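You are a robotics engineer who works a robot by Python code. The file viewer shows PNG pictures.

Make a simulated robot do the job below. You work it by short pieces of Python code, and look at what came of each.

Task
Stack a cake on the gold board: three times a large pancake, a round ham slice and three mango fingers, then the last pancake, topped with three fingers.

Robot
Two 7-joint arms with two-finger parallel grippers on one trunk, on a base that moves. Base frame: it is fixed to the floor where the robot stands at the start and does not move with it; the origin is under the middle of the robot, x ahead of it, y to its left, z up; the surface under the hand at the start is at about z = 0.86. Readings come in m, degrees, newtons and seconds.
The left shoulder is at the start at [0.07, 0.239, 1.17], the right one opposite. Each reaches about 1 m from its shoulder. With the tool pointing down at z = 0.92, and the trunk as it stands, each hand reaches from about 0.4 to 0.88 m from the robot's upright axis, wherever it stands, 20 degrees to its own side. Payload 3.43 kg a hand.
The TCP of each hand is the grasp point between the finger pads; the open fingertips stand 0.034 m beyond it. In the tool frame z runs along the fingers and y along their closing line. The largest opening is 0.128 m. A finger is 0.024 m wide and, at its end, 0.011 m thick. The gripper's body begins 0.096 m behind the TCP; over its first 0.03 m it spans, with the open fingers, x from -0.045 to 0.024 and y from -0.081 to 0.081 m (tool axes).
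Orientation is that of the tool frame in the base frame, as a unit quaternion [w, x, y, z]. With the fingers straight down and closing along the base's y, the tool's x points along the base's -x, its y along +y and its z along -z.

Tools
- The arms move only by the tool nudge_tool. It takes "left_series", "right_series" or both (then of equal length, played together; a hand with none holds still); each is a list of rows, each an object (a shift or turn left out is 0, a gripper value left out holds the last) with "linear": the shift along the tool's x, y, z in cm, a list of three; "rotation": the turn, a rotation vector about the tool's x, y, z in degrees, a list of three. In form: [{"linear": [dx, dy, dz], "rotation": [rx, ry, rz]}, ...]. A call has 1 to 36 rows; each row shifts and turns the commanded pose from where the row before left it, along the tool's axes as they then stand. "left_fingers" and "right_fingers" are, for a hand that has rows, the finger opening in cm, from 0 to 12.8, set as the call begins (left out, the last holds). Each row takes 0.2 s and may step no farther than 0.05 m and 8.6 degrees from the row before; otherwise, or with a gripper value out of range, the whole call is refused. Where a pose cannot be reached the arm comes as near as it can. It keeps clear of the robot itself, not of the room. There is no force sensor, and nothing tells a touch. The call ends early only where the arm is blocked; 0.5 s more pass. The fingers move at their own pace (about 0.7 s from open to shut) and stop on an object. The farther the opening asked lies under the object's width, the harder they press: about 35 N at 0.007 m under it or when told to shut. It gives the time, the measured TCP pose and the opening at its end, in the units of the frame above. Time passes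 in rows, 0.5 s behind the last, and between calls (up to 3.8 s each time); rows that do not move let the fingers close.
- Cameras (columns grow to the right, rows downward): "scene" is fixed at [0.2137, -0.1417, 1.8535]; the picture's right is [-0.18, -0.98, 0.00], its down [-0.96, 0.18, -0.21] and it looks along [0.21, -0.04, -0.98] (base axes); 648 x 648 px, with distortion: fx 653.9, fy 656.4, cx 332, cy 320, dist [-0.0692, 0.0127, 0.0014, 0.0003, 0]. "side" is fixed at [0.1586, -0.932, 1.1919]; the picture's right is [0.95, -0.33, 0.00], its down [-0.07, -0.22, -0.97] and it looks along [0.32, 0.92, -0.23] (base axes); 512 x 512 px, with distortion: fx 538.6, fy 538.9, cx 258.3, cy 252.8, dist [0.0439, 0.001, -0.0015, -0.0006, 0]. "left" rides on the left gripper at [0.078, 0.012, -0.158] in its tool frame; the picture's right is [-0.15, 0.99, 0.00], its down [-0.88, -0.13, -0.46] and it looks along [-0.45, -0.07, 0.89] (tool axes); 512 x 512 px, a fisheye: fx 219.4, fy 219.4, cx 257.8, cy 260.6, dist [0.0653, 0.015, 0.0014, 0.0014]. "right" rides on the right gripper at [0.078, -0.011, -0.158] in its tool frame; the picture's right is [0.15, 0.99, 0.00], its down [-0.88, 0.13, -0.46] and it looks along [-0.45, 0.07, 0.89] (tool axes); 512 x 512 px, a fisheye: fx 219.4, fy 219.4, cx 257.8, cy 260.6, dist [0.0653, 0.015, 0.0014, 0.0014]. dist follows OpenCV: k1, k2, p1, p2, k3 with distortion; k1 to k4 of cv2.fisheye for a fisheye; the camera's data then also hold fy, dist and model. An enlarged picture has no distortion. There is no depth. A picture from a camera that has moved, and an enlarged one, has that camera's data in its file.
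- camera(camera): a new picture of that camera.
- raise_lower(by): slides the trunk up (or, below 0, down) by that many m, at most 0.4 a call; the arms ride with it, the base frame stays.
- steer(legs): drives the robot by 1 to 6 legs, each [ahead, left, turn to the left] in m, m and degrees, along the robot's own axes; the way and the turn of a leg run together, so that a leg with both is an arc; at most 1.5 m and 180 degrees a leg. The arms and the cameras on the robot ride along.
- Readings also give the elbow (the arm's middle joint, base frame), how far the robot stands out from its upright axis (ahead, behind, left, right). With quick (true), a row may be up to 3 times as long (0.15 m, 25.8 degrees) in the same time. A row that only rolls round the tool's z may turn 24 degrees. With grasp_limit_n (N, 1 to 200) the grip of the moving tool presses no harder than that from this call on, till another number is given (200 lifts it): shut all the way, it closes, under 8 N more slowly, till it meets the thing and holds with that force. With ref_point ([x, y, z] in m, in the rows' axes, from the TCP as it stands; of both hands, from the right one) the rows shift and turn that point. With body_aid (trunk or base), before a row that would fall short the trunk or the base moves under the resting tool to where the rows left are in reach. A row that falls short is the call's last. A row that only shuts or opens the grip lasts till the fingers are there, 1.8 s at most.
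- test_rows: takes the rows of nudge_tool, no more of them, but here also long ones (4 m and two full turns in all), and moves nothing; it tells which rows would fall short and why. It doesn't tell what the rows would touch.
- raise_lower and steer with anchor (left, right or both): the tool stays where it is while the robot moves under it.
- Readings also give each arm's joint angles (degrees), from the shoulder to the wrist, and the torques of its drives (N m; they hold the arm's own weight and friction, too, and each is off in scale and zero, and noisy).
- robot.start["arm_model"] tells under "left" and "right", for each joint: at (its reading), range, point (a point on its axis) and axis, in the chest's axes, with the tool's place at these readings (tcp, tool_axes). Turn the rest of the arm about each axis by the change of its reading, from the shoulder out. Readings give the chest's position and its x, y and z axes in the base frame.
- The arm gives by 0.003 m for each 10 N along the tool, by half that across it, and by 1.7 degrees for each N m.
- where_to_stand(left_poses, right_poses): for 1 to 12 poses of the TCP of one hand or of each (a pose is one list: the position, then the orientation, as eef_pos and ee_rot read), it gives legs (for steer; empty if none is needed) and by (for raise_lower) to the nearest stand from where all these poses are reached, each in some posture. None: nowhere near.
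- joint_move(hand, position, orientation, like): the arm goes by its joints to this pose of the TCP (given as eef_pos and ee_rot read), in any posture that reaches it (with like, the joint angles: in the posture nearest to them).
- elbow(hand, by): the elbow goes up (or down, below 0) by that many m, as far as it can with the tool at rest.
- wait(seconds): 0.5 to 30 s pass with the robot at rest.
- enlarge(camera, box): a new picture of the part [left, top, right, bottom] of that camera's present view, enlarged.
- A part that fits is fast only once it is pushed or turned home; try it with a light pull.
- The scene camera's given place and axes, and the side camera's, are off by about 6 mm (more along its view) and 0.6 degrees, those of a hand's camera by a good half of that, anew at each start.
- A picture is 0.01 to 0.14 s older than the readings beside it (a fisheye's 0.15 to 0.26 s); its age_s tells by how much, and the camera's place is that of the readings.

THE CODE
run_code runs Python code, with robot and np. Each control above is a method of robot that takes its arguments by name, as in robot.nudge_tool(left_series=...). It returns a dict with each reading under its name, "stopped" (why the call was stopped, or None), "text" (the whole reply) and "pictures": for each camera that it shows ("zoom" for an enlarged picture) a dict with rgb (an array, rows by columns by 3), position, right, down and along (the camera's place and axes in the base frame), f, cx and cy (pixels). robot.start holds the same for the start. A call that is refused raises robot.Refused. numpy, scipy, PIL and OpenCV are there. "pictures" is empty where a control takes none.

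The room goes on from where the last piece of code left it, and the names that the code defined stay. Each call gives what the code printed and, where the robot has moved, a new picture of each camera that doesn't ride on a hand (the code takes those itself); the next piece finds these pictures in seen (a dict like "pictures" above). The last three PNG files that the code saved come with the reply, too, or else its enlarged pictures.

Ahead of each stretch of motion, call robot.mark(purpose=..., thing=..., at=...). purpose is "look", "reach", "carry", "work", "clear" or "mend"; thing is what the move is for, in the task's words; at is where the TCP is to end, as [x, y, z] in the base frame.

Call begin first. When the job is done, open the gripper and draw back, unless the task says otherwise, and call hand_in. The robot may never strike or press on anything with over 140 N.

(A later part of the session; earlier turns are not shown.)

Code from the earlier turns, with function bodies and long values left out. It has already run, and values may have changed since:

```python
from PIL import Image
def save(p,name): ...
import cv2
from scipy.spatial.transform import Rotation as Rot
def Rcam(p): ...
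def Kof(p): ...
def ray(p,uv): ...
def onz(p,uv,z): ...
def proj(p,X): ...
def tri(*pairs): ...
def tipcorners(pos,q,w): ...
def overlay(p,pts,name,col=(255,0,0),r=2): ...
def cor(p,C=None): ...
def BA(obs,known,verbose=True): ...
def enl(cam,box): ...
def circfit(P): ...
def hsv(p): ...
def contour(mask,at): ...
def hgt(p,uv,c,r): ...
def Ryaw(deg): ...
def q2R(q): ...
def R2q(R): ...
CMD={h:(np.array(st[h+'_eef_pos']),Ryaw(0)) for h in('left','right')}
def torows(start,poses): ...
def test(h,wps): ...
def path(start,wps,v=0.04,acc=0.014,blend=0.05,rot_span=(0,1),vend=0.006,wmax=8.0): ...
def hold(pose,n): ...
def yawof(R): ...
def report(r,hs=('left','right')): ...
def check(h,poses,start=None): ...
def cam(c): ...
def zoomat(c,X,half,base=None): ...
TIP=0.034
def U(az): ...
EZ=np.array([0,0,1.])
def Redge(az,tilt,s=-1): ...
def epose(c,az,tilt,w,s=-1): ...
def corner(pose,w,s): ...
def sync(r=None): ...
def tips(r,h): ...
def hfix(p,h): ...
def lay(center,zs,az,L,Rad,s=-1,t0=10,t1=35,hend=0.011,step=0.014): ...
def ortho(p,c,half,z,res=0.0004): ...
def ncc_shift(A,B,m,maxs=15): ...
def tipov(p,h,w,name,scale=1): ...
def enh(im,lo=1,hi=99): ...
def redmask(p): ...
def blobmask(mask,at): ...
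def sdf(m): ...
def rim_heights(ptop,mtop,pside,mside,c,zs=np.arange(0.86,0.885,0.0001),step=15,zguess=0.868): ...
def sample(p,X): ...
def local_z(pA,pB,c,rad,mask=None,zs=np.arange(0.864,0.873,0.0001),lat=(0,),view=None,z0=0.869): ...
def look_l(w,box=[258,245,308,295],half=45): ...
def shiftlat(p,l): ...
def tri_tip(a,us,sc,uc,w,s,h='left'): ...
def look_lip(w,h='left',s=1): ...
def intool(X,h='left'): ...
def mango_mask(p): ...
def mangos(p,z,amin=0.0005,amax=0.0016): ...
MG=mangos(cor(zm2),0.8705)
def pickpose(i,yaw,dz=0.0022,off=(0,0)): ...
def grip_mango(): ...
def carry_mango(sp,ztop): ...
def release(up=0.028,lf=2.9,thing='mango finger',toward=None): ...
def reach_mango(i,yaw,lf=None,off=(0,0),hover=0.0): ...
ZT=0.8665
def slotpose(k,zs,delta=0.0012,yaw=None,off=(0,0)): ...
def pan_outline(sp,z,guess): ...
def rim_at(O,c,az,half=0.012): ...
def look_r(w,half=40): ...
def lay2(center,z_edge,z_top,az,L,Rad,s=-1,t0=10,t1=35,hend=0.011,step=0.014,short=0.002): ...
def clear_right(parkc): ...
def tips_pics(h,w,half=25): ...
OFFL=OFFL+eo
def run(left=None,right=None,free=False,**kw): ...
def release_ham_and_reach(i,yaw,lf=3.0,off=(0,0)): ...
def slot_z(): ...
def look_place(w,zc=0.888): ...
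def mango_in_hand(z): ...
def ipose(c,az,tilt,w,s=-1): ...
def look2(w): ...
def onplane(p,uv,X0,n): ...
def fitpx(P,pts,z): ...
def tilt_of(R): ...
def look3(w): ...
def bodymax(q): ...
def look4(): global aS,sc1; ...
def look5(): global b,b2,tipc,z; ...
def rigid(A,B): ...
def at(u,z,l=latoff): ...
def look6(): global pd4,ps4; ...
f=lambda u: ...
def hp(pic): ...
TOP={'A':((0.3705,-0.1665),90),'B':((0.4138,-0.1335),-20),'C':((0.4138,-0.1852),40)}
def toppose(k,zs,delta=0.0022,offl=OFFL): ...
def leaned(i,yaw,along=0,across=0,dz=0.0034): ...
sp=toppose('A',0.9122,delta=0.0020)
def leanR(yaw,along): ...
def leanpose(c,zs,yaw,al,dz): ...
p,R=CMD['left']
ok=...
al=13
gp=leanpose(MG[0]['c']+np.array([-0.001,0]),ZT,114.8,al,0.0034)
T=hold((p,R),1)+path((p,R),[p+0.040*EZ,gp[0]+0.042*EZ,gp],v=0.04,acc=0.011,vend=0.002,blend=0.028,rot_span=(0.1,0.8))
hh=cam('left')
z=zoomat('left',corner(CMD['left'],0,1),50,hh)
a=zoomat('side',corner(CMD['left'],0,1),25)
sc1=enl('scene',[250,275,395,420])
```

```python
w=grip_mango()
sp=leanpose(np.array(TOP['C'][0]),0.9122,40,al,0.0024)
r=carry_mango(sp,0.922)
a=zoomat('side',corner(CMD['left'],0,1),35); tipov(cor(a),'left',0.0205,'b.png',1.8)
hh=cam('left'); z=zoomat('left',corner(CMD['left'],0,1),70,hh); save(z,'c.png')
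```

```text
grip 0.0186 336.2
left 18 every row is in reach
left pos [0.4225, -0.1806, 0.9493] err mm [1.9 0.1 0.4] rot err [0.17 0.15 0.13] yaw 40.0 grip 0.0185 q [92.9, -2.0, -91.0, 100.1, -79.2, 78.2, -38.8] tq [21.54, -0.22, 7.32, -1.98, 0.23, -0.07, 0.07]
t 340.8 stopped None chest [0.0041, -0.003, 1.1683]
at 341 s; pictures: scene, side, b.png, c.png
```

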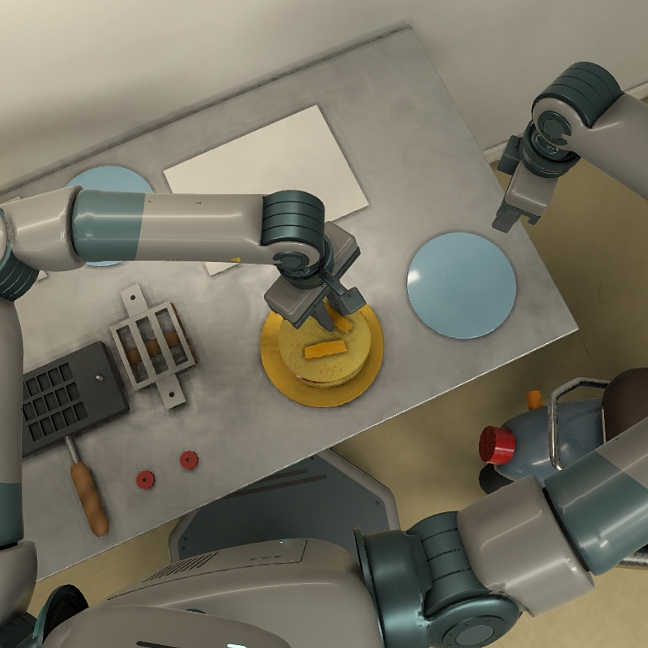

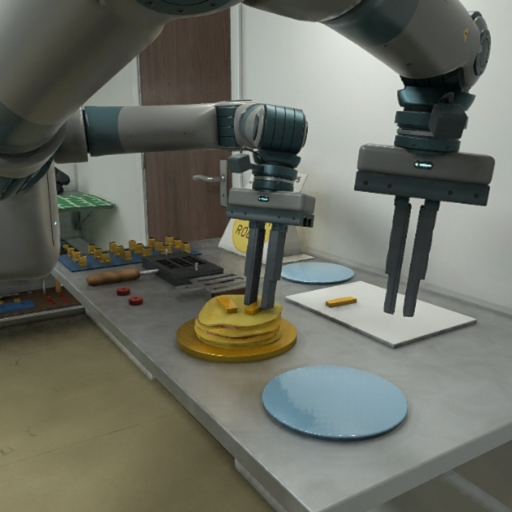

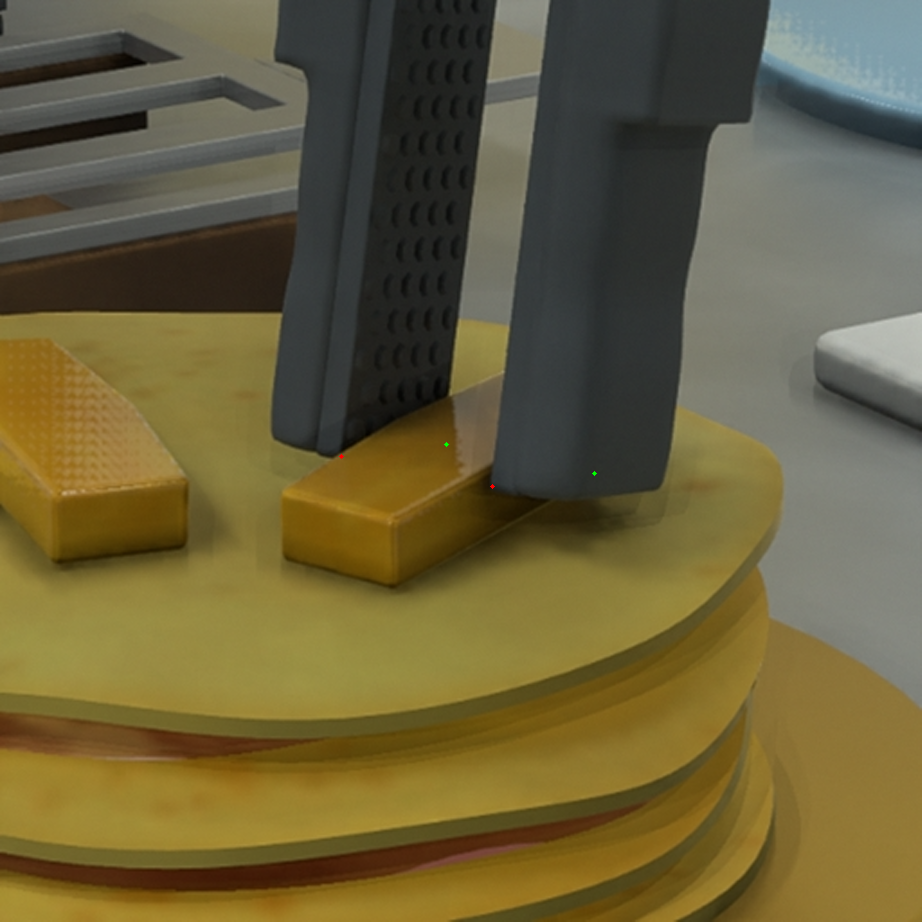

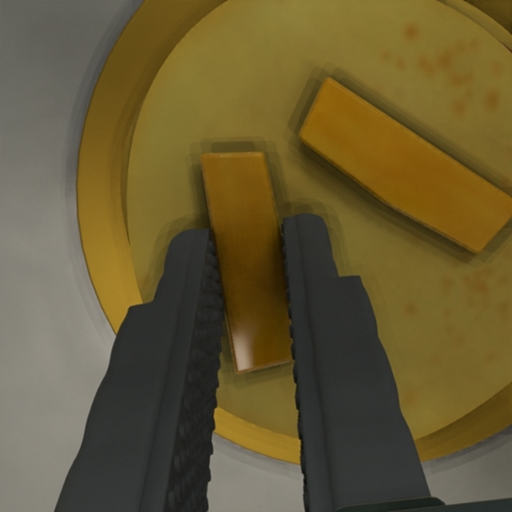

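```python
p,R=CMD['left']; gp=pickpose(8,10.2); gp=(gp[0]+0.0012*EZ,gp[1])
T=hold((p,R),1)+path((p,R),[p+0.040*EZ,gp[0]+0.045*EZ,gp],v=0.04,acc=0.011,vend=0.002,blend=0.028,rot_span=(0.13,0.82))
assert check('left',T); print([tuple(float(v) for v in (corner(q,0,1)).round(3)) for q in T[:6]])
robot.mark(purpose='reach',thing='mango finger',at=list(gp[0]))
r=run(left=T,lf=2.9,grasp_limit_n=8)
hh=cam('left'); z=zoomat('left',corner(CMD['left'],0,1),50,hh); save(z,'a.png')
sc1=enl('scene',[250,275,395,420]); P=cor(sc1); im=sc1['rgb'].copy()
c_,y_=TOP['B']; Q=np.array([np.r_[c_,0.921]+a_*0.0305*U(y_)+b_*0.009*U(y_+90) for a_,b_ in((1,1),(1,-1),(-1,-1),(-1,1))]); cv2.polylines(im,[proj(P,Q).round().astype(np.int32)],True,(255,0,0),1); Image.fromarray(im).save('c.png')
```

```text
left 12 every row is in reach
[(0.415, -0.186, 0.916), (0.415, -0.186, 0.923), (0.417, -0.185, 0.941), (0.439, -0.174, 0.951), (0.474, -0.156, 0.943), (0.509, -0.138, 0.935)]
left pos [0.6093, -0.0877, 0.9034] err mm [-1.   1.1  0.5] rot err [ 0.01 -0.11  0.35] yaw 10.2 grip 0.0295 q [91.0, 3.6, -95.9, 81.3, -88.5, 84.3, -91.9] tq [26.18, -0.36, 6.46, -0.67, -0.01, -0.06, 0.07]
t 343.8 stopped None chest [0.0048, -0.0036, 1.1688]
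at 344 s; pictures: scene, side, a.png, c.png
```

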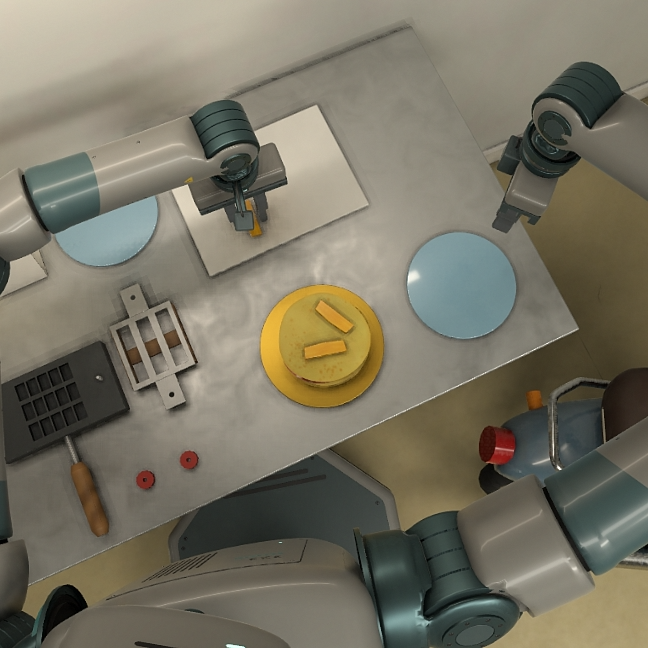

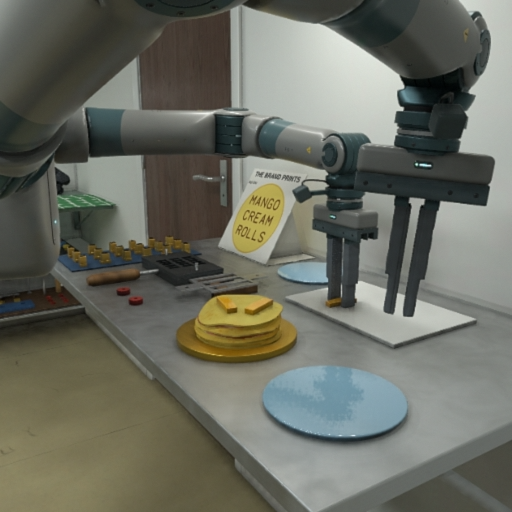

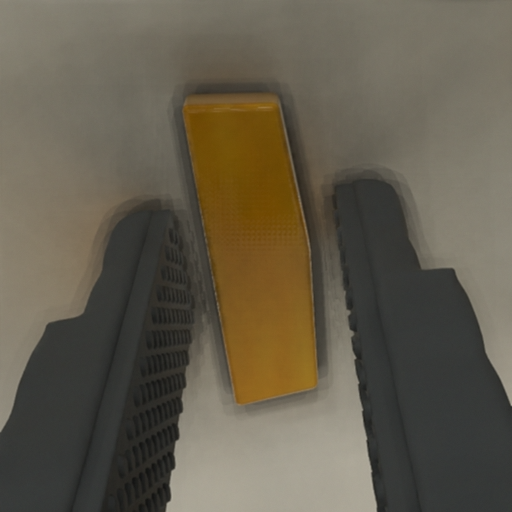

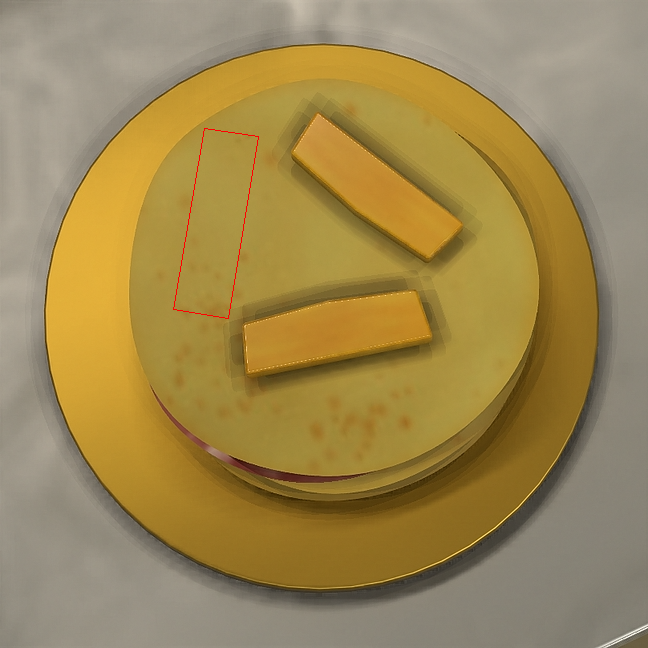

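```python
w=grip_mango()
TOP['B']=((0.4125,-0.1338),-23)
sp=toppose('B',0.912,delta=0.0020)
r=carry_mango(sp,0.922)
a=zoomat('side',corner(CMD['left'],0,1),35); tipov(cor(a),'left',0.0205,'b.png',1.8)
hh=cam('left'); z=zoomat('left',corner(CMD['left'],0,1),70,hh); save(z,'c.png')
```

```text
grip 0.0184 345.0
left 11 every row is in reach
left pos [0.4141, -0.1339, 0.9477] err mm [ 0.3 -0.   0.4] rot err [0.16 0.2  0.04] yaw -23.0 grip 0.0184 q [95.2, -1.6, -92.5, 108.7, -86.0, 85.9, -93.0] tq [21.15, 0.2, 7.25, -1.87, 0.05, 0.02, -0.14]
t 347.6 stopped None chest [0.0043, -0.0039, 1.169]
at 348 s; pictures: scene, side, b.png, c.png
```

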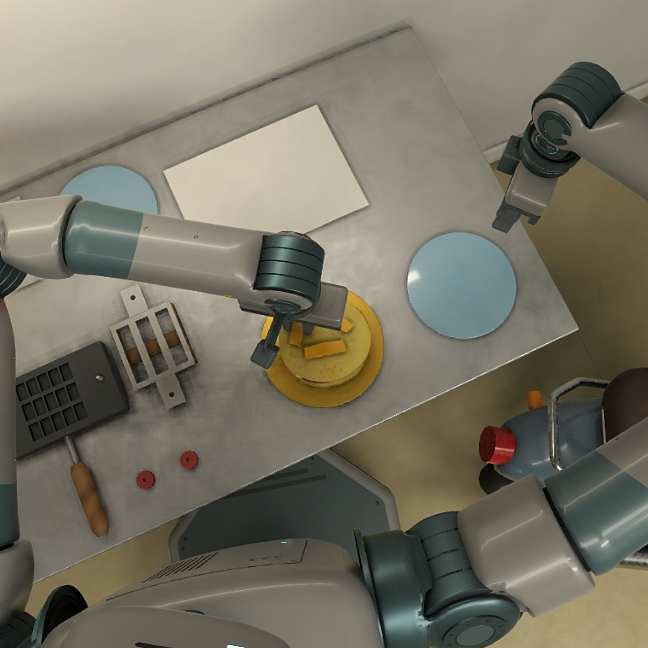

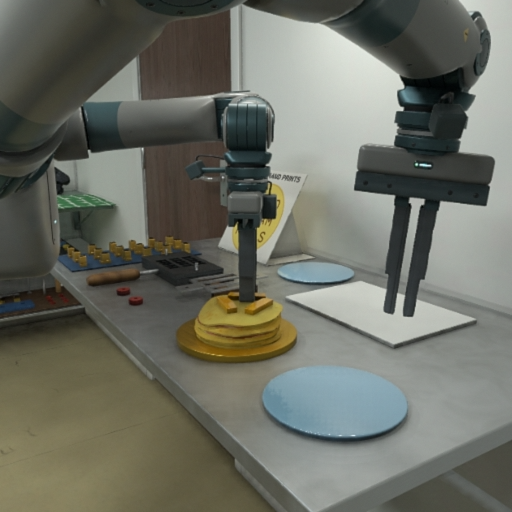

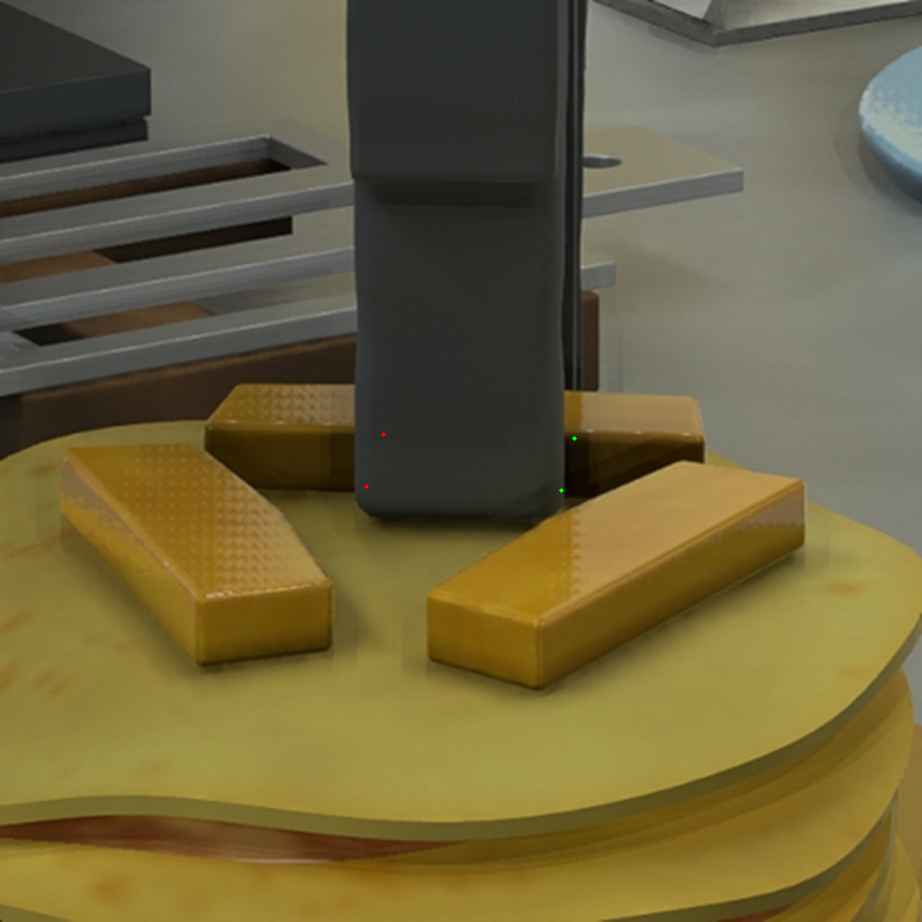

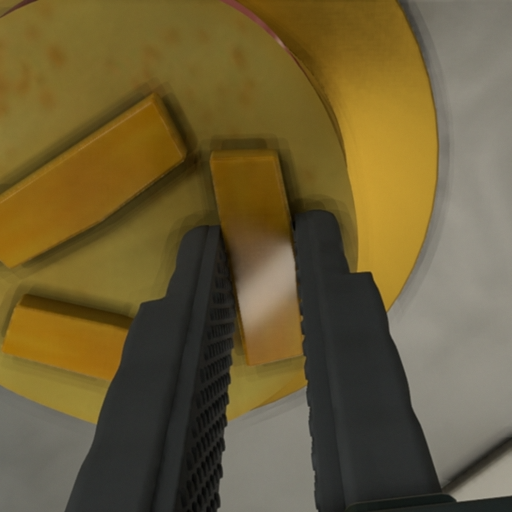

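```python
release(up=0.034,lf=2.8)
park=(np.array([0.52,0.10,1.03]),Ryaw(-5))
T=path(CMD['left'],[CMD['left'][0]+0.03*EZ,park],v=0.04,acc=0.013,vend=0.006,blend=0.03)
assert check('left',T)
robot.mark(purpose='clear',thing='cake',at=list(park[0]))
r=run(left=T,right=hold(CMD['right'],len(T)),lf=8,rf=8,grasp_limit_n=200)
aS=enl('side',[172,258,302,388]); Image.fromarray(cv2.resize(aS['rgb'],None,fx=1.8,fy=1.8)).save('a.png'); sc1=enl('scene',[250,275,395,420]); save(sc1,'b.png')
Image.fromarray(np.hstack([robot.start['pictures']['scene']['rgb'],cam('scene')['rgb']])).save('c.png')
```

```text
left 10 every row is in reach
left pos [0.5192, 0.1027, 1.0311] err mm [-0.8  2.7  1.1] rot err [-0.23  0.01 -0.27] yaw -5.0 grip 0.0801 q [100.7, 31.5, -87.5, 114.5, -78.5, 93.3, -101.6] tq [21.58, -0.92, 6.47, -2.24, -0.13, 0.26, -0.01]
right pos [0.4925, -0.4454, 1.0185] err mm [-1.8  0.6 -1.2] rot err [0.24 0.36 0.08] yaw 55.0 grip 0.0794 q [-40.4, 114.2, 39.7, 110.4, 111.0, -82.6, -21.0] tq [18.27, 11.05, 9.87, -4.29, -0.05, 0.07, -0.07]
t 351.8 stopped None chest [0.0052, -0.0013, 1.1684]
at 352 s; pictures: scene, side, a.png, b.png, c.png
```

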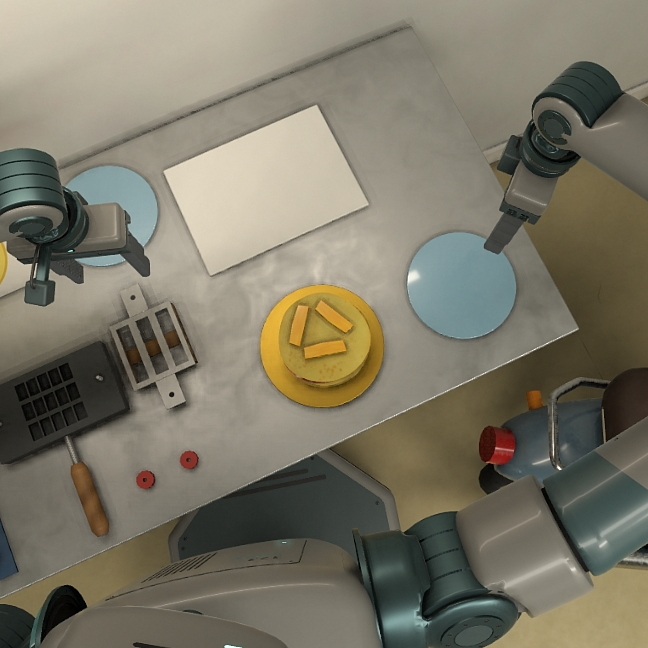

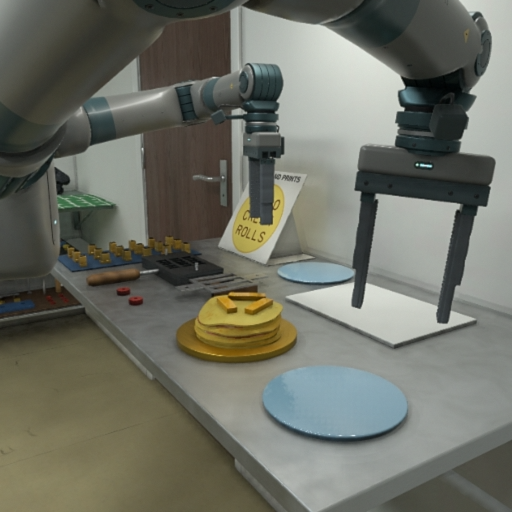

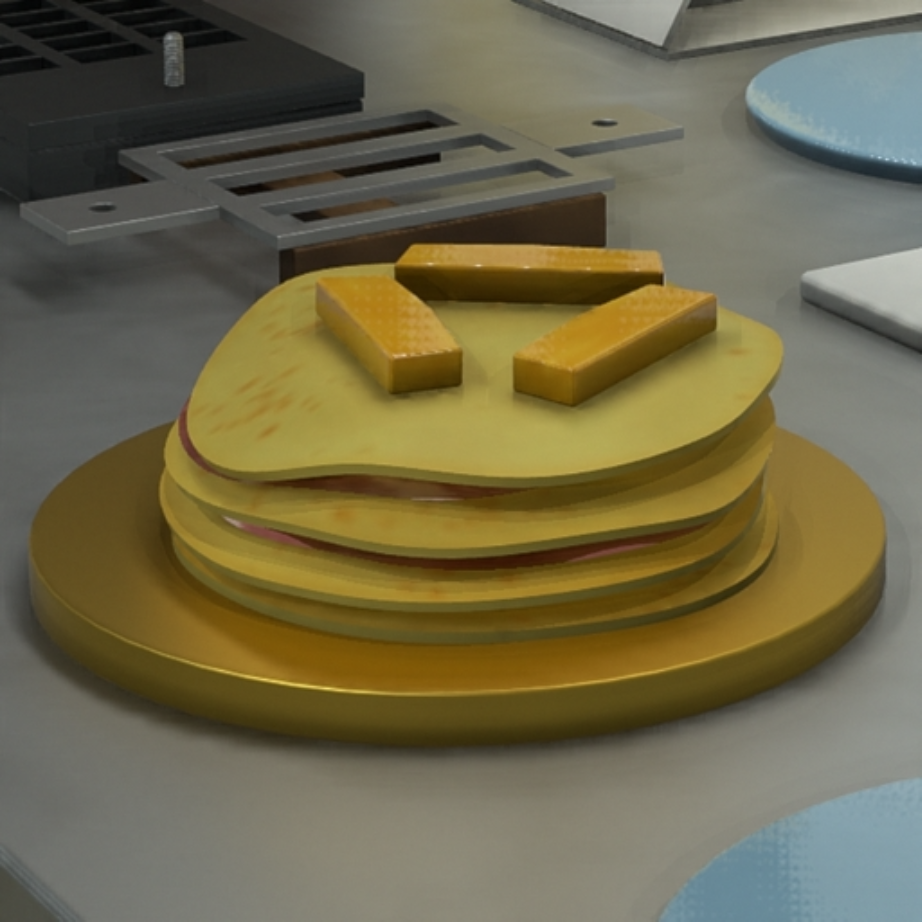

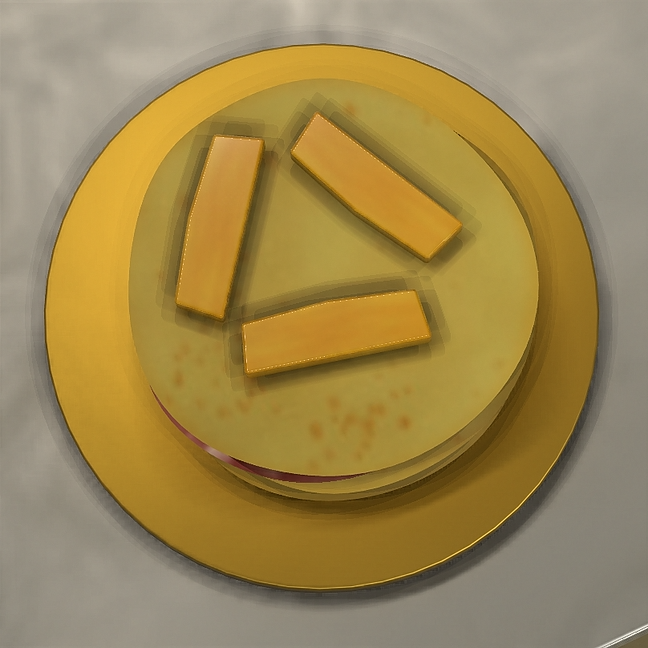

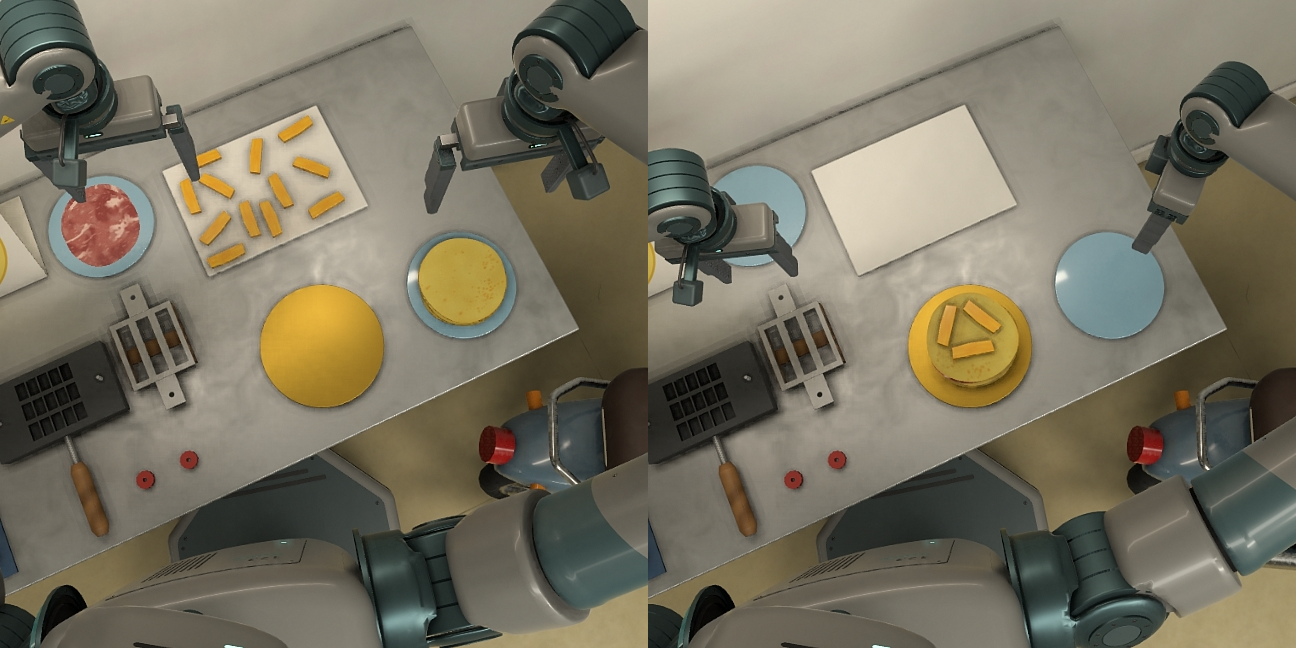

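Request:
hand_in()

```text
Handed in.
```

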